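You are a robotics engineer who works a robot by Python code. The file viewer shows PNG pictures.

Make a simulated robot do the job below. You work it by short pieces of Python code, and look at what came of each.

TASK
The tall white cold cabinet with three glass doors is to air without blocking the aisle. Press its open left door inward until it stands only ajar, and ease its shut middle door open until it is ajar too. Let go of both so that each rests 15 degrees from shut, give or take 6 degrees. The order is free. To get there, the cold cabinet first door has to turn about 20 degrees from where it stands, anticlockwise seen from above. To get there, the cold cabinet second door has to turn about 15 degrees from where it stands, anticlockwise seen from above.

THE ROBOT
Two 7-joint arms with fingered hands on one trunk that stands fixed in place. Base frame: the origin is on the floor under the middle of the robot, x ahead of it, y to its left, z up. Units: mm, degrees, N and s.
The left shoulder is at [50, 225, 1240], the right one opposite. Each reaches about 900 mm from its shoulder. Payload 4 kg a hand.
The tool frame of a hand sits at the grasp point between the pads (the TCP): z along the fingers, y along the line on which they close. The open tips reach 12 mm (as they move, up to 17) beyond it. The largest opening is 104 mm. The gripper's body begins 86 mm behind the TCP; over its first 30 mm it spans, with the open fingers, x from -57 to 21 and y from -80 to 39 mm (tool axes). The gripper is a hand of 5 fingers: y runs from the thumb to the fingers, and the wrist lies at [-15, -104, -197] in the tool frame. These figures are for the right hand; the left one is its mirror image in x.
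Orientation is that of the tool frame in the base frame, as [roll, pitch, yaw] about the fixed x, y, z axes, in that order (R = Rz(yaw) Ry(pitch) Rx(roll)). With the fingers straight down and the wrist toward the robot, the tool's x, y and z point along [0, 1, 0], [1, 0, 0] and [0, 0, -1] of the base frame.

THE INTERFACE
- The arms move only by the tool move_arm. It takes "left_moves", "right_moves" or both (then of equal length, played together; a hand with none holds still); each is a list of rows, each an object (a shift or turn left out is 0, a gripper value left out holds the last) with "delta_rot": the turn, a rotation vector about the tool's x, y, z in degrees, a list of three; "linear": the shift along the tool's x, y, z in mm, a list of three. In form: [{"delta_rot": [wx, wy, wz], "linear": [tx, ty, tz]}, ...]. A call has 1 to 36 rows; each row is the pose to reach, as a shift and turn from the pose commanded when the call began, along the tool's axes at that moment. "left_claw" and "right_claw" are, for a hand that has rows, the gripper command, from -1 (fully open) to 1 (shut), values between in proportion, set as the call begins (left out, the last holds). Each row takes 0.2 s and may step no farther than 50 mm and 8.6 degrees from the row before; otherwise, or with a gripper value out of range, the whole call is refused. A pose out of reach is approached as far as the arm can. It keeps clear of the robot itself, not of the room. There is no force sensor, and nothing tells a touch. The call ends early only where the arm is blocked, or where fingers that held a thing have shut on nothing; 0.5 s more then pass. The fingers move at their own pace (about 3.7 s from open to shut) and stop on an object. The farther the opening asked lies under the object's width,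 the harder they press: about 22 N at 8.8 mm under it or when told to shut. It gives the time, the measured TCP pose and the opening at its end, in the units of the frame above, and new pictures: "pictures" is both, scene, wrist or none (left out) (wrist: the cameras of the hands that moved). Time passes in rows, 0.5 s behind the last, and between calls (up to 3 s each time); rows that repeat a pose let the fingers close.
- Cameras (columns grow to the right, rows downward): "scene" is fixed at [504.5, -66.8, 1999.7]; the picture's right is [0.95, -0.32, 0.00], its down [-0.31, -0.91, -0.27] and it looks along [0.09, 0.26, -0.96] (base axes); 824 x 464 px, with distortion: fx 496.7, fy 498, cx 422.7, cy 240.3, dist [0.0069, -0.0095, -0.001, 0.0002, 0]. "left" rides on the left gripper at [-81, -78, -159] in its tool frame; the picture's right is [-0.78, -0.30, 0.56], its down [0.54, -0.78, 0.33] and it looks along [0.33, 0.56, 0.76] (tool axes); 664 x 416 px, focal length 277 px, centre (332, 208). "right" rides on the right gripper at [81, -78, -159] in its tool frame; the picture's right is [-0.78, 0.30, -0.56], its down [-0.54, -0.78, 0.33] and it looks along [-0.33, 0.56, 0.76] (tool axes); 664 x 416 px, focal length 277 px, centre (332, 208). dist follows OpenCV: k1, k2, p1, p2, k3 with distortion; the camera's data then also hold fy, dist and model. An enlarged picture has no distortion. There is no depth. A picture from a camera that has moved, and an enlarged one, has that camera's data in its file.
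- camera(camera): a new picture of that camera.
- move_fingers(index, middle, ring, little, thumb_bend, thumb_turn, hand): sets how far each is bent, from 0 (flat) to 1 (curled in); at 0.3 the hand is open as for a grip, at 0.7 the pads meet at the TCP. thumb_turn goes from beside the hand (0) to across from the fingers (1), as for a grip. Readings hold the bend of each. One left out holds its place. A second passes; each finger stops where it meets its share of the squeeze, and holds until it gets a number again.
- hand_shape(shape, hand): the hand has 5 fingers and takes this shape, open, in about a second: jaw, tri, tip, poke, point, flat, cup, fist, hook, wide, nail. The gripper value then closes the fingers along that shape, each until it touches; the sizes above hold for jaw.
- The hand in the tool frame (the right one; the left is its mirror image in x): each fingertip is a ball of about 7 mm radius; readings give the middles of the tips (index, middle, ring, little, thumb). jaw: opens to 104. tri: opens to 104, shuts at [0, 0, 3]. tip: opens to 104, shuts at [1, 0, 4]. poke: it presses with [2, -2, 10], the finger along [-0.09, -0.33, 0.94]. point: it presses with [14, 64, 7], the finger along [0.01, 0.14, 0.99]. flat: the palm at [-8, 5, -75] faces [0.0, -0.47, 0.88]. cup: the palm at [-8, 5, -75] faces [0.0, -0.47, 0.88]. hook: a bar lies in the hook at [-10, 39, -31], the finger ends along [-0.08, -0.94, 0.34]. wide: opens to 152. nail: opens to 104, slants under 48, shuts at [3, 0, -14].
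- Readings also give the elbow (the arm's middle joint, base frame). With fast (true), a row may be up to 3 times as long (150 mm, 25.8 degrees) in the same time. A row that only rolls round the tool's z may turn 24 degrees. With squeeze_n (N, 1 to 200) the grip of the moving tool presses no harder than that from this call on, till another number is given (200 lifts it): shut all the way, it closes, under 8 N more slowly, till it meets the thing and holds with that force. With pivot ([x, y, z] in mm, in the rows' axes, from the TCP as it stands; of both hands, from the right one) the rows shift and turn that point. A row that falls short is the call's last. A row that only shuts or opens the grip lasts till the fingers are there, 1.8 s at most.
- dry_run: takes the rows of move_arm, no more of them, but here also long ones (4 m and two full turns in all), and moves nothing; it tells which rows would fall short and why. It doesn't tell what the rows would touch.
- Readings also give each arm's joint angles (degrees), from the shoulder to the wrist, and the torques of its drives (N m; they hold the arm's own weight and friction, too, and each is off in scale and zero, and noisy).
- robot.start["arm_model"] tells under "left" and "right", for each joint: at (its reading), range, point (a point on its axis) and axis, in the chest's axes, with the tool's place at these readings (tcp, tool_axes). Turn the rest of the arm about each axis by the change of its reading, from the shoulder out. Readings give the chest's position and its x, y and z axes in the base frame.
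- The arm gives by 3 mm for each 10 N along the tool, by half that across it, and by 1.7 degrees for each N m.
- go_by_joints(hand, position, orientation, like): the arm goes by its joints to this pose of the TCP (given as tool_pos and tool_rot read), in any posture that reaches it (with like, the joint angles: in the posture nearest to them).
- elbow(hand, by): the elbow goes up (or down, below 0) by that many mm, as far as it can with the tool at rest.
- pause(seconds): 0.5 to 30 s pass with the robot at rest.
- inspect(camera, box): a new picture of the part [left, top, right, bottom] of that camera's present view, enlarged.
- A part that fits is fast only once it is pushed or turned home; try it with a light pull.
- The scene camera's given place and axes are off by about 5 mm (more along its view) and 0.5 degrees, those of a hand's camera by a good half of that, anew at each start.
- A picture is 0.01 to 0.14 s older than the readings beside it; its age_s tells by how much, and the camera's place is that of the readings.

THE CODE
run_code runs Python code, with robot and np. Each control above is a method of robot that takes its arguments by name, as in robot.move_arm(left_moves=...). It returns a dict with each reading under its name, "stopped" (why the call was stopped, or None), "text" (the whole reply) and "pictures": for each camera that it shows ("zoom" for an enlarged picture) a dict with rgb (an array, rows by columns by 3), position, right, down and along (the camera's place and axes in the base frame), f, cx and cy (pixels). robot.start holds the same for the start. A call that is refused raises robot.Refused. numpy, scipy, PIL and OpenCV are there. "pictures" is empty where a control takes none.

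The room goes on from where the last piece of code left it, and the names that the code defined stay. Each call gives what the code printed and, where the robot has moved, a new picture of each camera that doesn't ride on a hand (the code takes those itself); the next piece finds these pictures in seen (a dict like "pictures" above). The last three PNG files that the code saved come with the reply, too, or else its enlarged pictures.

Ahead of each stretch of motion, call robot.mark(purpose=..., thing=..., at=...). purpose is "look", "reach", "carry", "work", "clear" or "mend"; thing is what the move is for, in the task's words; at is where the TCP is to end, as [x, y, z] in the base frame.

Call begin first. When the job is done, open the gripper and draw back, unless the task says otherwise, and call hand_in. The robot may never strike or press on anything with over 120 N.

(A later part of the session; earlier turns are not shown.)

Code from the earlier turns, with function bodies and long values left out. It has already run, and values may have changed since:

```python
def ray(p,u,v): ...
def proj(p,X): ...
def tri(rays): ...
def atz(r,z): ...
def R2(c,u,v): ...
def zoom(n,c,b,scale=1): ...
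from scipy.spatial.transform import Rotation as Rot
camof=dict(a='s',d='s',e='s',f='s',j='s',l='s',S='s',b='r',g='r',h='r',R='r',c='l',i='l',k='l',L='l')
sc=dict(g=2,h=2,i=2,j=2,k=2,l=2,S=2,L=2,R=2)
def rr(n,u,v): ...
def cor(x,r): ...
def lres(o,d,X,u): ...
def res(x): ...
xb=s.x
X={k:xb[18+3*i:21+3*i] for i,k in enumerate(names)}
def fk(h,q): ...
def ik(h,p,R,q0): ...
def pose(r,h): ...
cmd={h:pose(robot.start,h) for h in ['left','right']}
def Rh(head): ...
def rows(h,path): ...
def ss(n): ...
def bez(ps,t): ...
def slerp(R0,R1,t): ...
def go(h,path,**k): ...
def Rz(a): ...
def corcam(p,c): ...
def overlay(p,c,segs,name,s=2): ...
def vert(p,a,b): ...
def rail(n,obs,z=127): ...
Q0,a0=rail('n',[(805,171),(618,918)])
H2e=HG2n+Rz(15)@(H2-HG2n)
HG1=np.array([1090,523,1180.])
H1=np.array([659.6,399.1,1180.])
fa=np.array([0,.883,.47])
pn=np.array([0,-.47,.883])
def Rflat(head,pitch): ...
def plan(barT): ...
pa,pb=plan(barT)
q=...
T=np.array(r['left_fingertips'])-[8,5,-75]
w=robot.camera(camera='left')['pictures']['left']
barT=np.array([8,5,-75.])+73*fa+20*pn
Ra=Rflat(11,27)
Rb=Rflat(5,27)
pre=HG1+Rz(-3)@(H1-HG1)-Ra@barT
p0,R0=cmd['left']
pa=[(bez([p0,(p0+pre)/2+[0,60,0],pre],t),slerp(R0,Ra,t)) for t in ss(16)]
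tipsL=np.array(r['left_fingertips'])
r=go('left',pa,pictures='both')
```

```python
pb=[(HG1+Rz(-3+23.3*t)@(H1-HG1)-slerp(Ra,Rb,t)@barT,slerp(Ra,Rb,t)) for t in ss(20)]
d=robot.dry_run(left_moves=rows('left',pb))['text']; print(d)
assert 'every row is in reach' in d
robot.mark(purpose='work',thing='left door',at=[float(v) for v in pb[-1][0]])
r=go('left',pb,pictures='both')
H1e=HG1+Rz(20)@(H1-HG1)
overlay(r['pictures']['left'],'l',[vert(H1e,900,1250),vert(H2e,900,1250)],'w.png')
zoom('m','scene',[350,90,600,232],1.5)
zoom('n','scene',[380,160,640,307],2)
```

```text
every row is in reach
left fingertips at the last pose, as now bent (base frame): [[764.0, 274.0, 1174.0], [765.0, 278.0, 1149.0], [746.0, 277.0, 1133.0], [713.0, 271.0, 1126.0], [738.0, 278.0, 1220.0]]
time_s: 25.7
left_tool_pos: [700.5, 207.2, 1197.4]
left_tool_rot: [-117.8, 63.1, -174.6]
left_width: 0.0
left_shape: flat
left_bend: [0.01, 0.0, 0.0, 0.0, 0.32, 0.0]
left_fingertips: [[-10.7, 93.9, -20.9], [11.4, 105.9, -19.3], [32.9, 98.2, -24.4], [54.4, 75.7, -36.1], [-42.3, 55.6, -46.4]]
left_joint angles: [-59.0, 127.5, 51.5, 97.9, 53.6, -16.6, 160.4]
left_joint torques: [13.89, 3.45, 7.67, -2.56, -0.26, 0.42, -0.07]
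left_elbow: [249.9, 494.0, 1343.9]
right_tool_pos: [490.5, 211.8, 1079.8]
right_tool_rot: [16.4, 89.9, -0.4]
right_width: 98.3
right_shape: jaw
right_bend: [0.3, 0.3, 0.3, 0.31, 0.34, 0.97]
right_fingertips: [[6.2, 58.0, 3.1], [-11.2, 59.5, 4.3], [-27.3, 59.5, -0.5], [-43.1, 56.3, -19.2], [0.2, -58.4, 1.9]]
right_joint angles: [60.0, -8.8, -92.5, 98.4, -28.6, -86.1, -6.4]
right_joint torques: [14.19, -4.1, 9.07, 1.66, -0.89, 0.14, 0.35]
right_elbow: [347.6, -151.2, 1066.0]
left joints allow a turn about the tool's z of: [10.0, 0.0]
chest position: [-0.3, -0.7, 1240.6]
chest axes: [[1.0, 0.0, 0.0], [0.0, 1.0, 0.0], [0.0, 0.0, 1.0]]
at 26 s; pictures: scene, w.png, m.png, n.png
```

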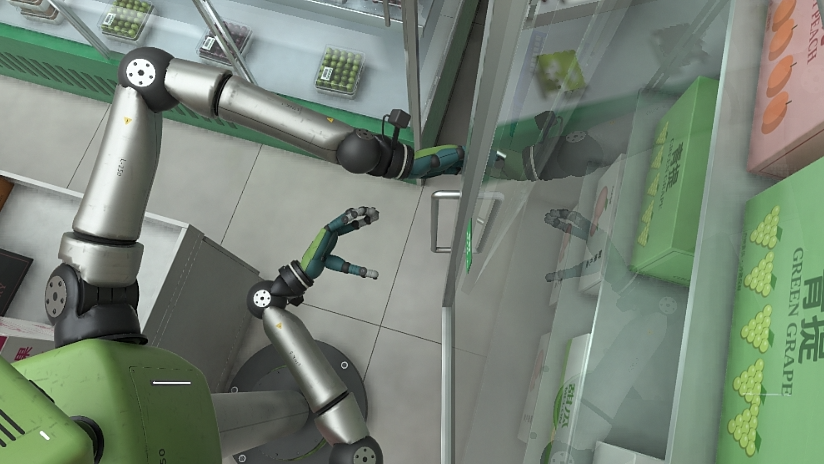

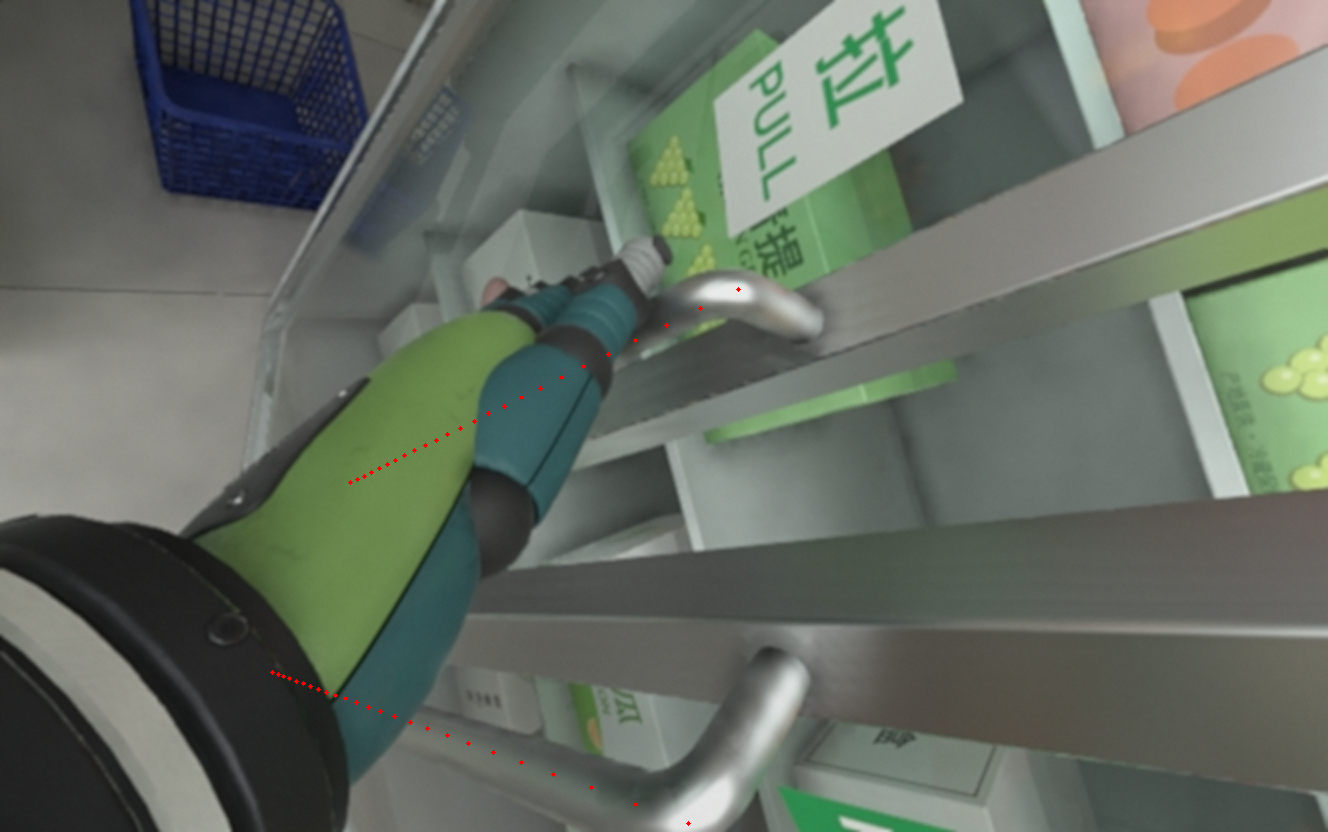

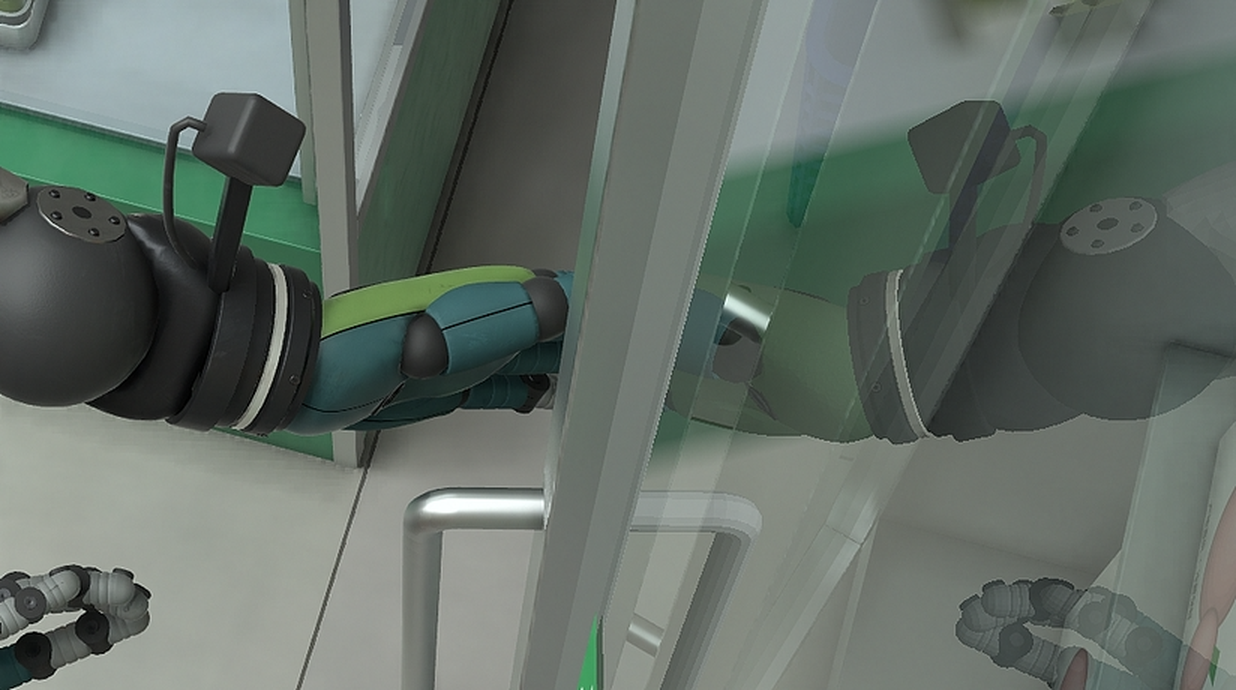

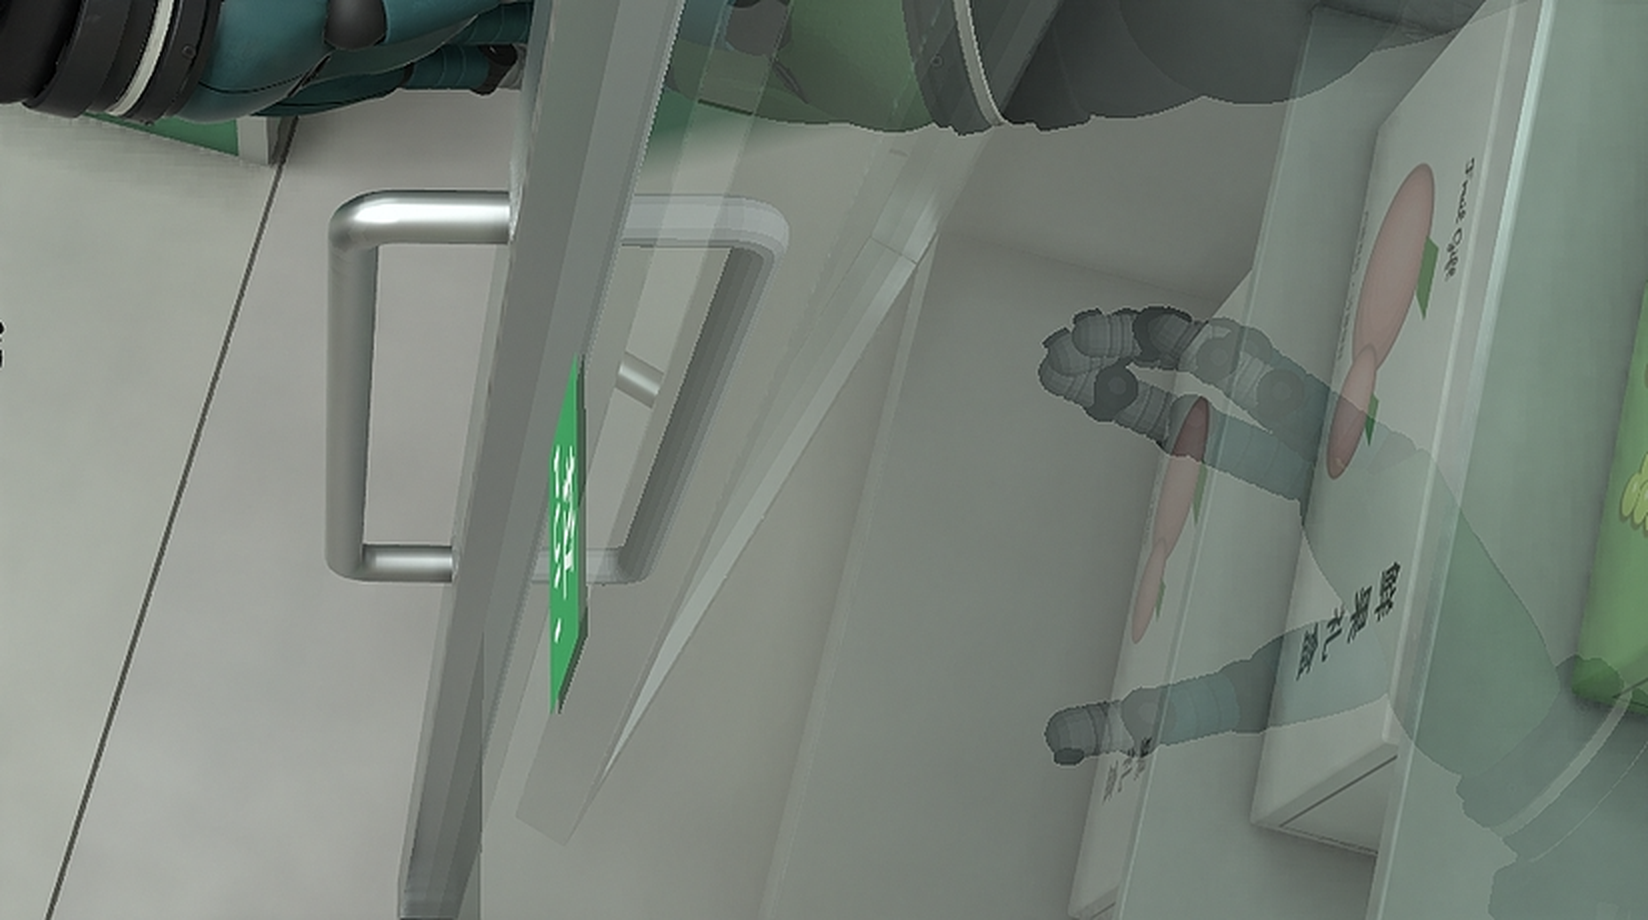

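```python
Q3,a3=rail('n',[(916,264),(603,779)]); print('door1 open by',a0-a3,Q3)
c=atz(cor(xb,rr('n',566,845)),90); v0=(X['D1i']-HG1)[:2]; v1=(c-HG1)[:2]; print(c,'turned',np.degrees(np.arctan2(v0[0]*v1[1]-v0[1]*v1[0],v0@v1)))
assert abs(a0-a3-15)<2
pc,Rc=cmd['left']; pend=np.array([535,305,1215.])
path=[(bez([pc,pc+[-35,60,0],pend],t),slerp(Rc,Rflat(12,30),t)) for t in ss(9)]
d=robot.dry_run(left_moves=rows('left',path))['text']; print(d); assert 'every row is in reach' in d
robot.mark(purpose='clear',thing='left door',at=[float(v) for v in pend])
r=go('left',path,left_claw=-1,pictures='both')
overlay(r['pictures']['left'],'l',[vert(H1e,900,1250),vert(H2e,900,1250)],'w.png')
zoom('n','scene',[380,160,640,307],2)
zoom('o','scene',[330,280,657,464],2); camof['o']='s'; sc['o']=2
```

```text
door1 open by 16.080417169836295 [[1095.81  474.85  127.  ]
 [ 791.31  223.86  127.  ]]
[760.88 197.8   90.  ] turned 19.09789576021823
every row is in reach
left fingertips at the last pose, as now bent (base frame): [[589.0, 381.0, 1189.0], [588.0, 384.0, 1164.0], [569.0, 381.0, 1149.0], [537.0, 374.0, 1143.0], [565.0, 380.0, 1238.0]]
time_s: 28.0
left_tool_pos: [533.5, 305.0, 1215.5]
left_tool_rot: [-118.3, 60.0, -168.5]
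left_width: 0.0
left_shape: flat
left_bend: [0.0, 0.0, 0.0, 0.0, 0.7, 0.0]
left_fingertips: [[-12.1, 93.9, -21.5], [11.4, 105.9, -19.3], [32.9, 98.2, -24.4], [54.4, 75.7, -36.1], [-41.2, 56.2, -47.7]]
left_joint angles: [-30.3, 90.7, 40.6, 126.3, 67.3, -40.3, 136.5]
left_joint torques: [6.32, 8.94, 6.87, -0.88, -0.37, 0.69, -0.01]
left_elbow: [69.7, 576.4, 1248.5]
right_tool_pos: [490.5, 211.8, 1079.8]
right_tool_rot: [16.4, 89.9, -0.4]
right_width: 98.3
right_shape: jaw
right_bend: [0.3, 0.3, 0.3, 0.31, 0.34, 0.97]
right_fingertips: [[6.2, 58.0, 3.1], [-11.2, 59.5, 4.3], [-27.3, 59.5, -0.5], [-43.1, 56.3, -19.2], [0.2, -58.4, 1.9]]
right_joint angles: [60.0, -8.8, -92.5, 98.4, -28.6, -86.1, -6.4]
right_joint torques: [14.15, -4.98, 9.23, 1.84, -1.01, 0.09, 0.27]
right_elbow: [347.6, -151.2, 1066.0]
left joints allow a turn about the tool's z of: [360.0, -120.0]
chest position: [-0.3, -0.7, 1240.6]
chest axes: [[1.0, 0.0, 0.0], [0.0, 1.0, 0.0], [0.0, 0.0, 1.0]]
at 28 s; pictures: scene, w.png, n.png, o.png
```

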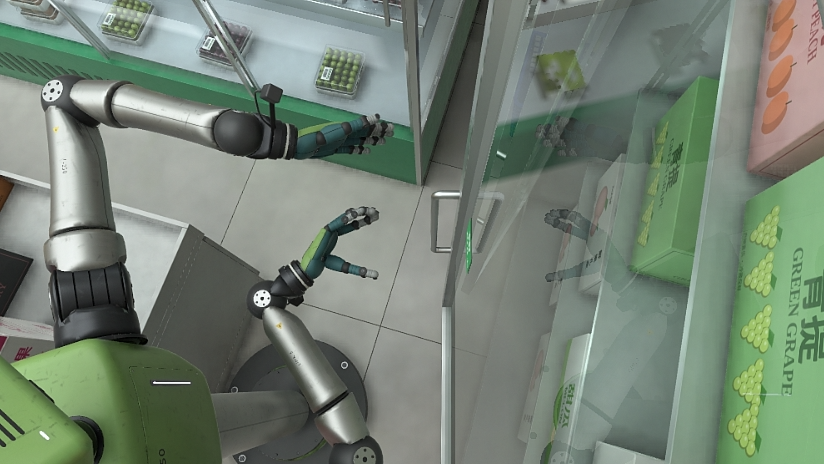

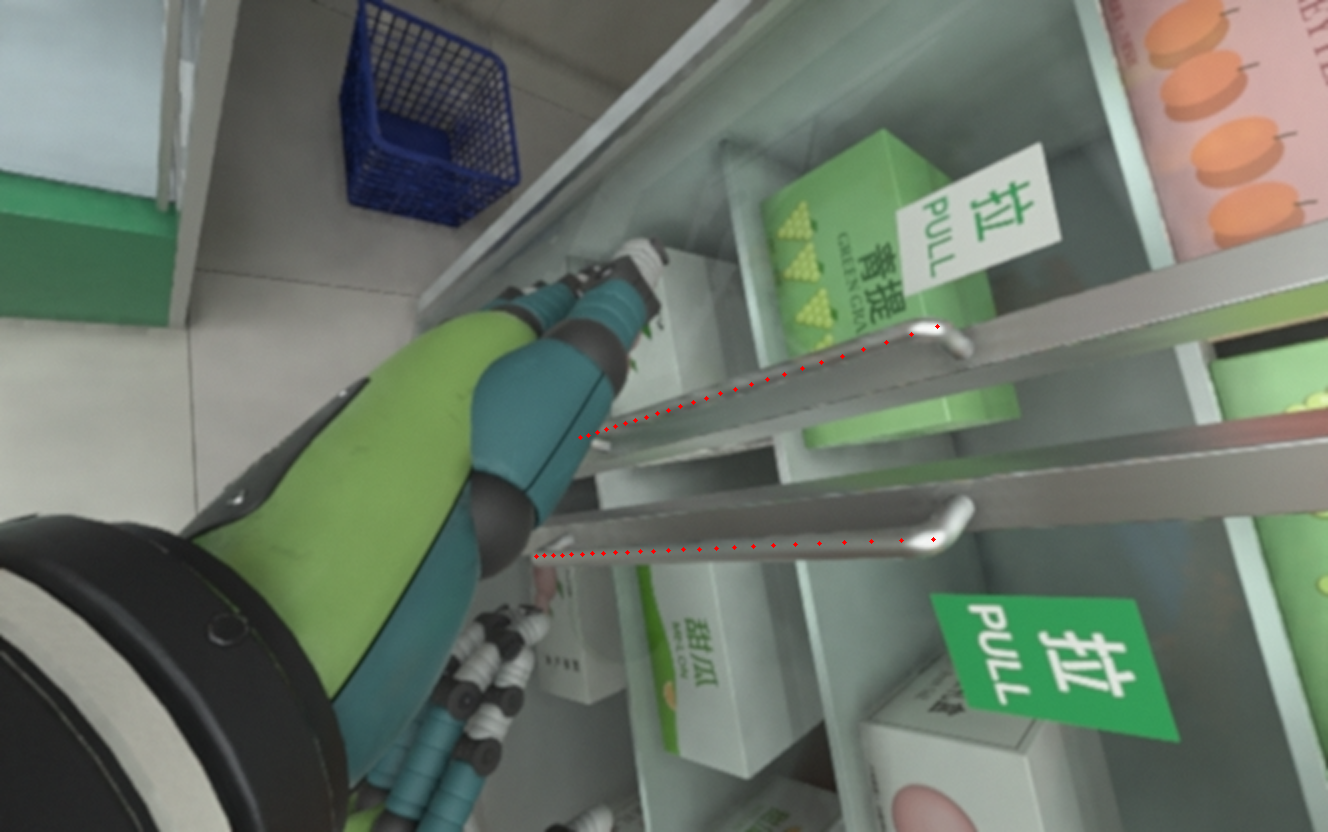

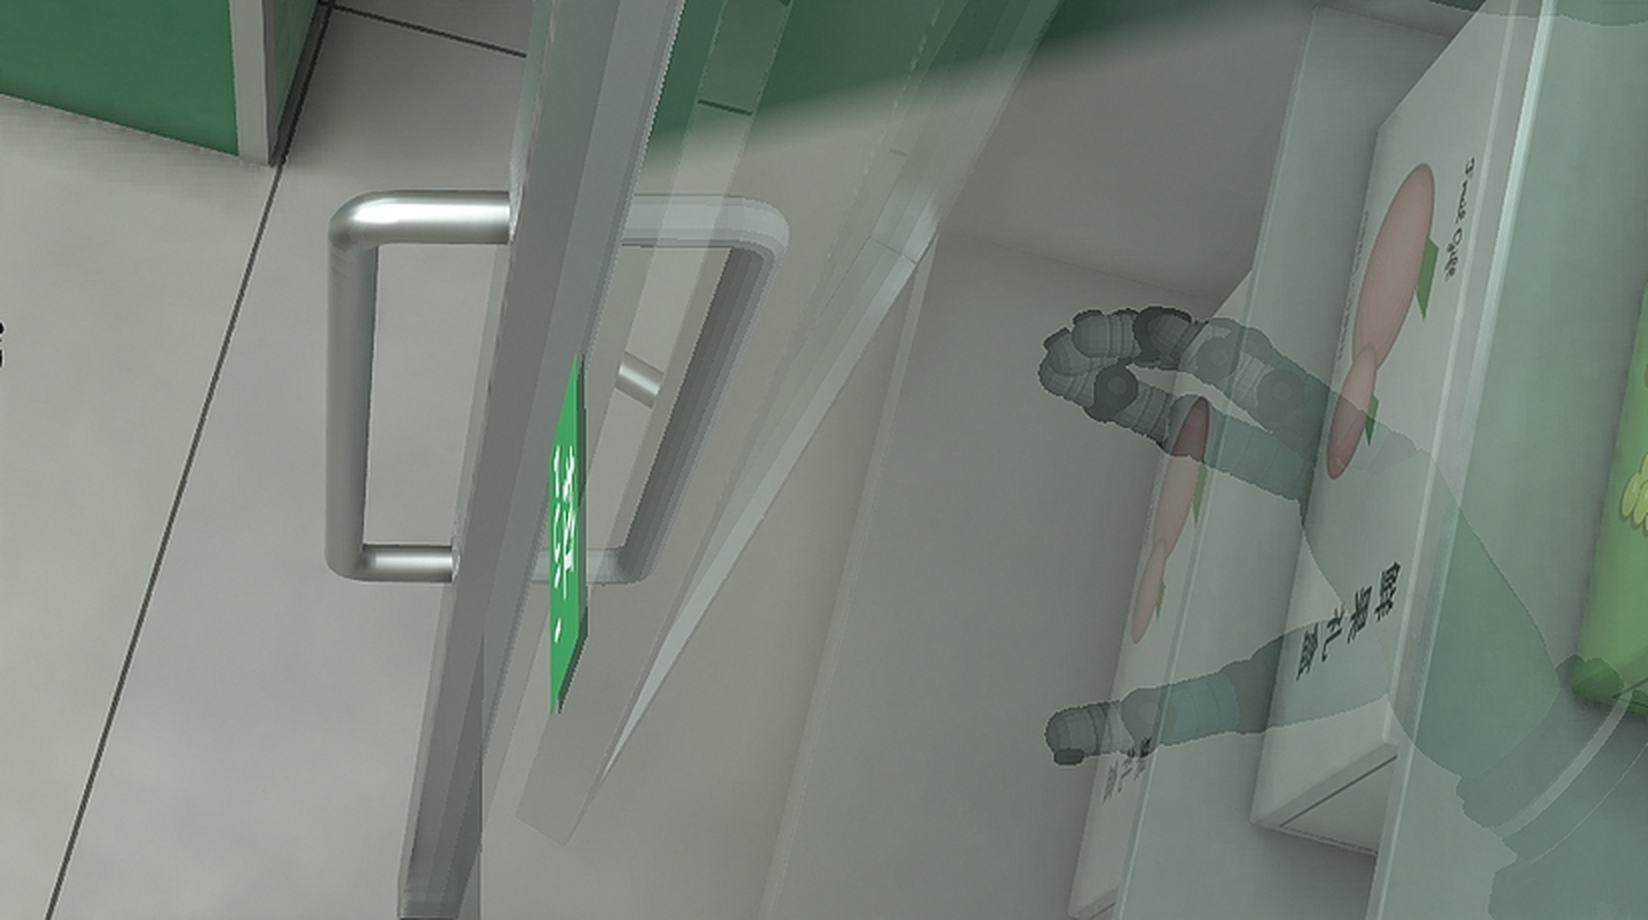

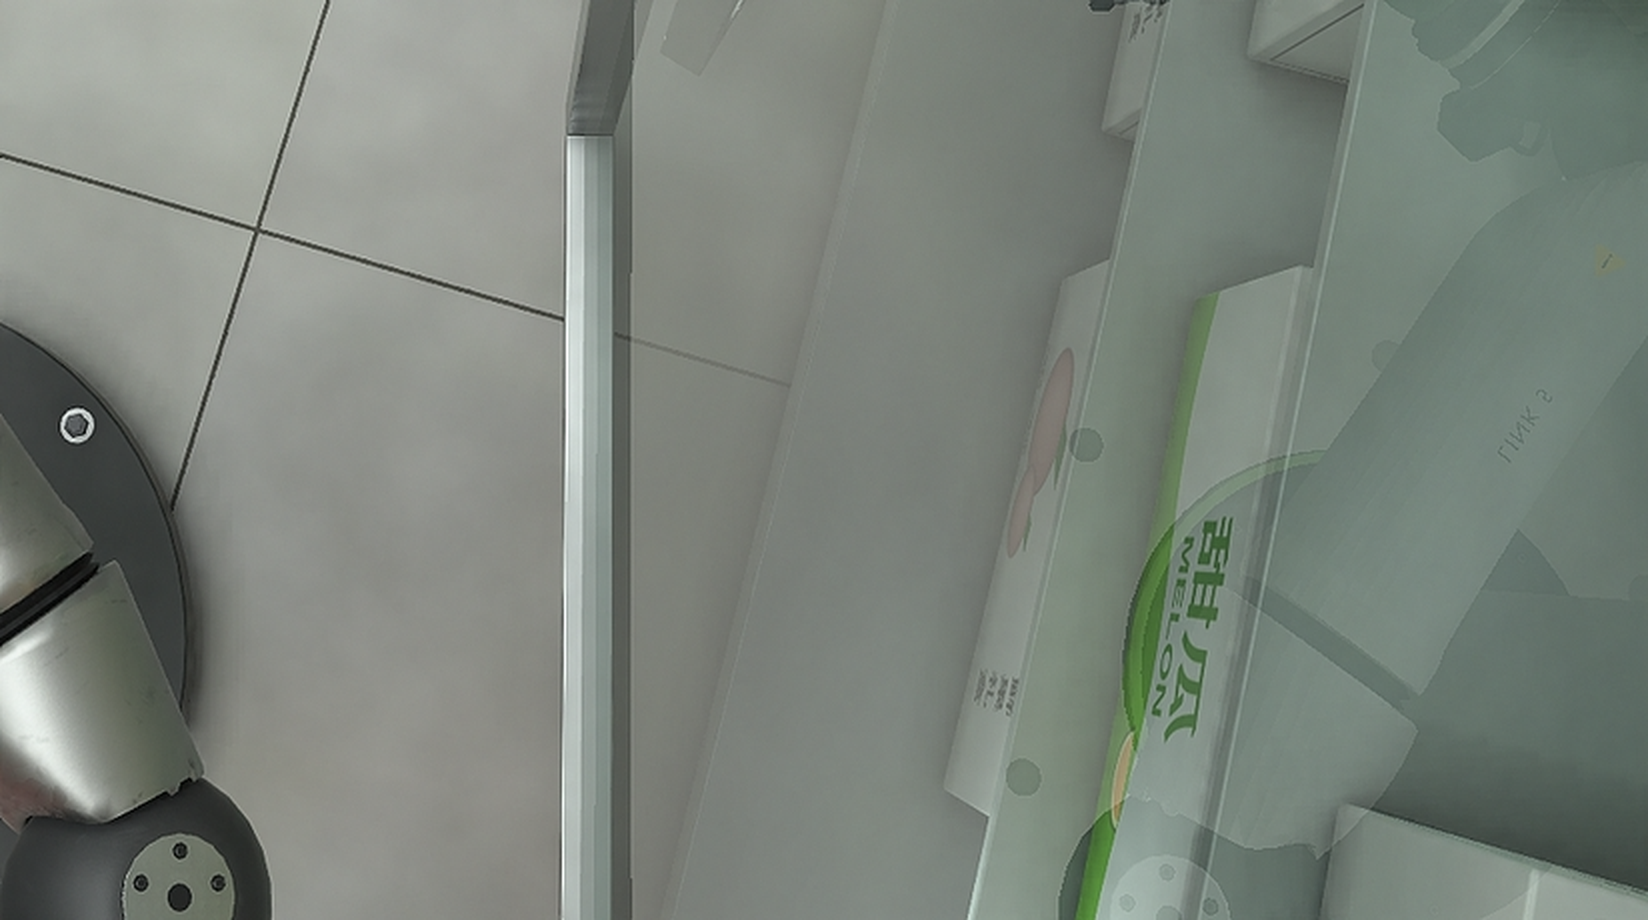

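Request:
hand_in()

```text
Handed in.
```

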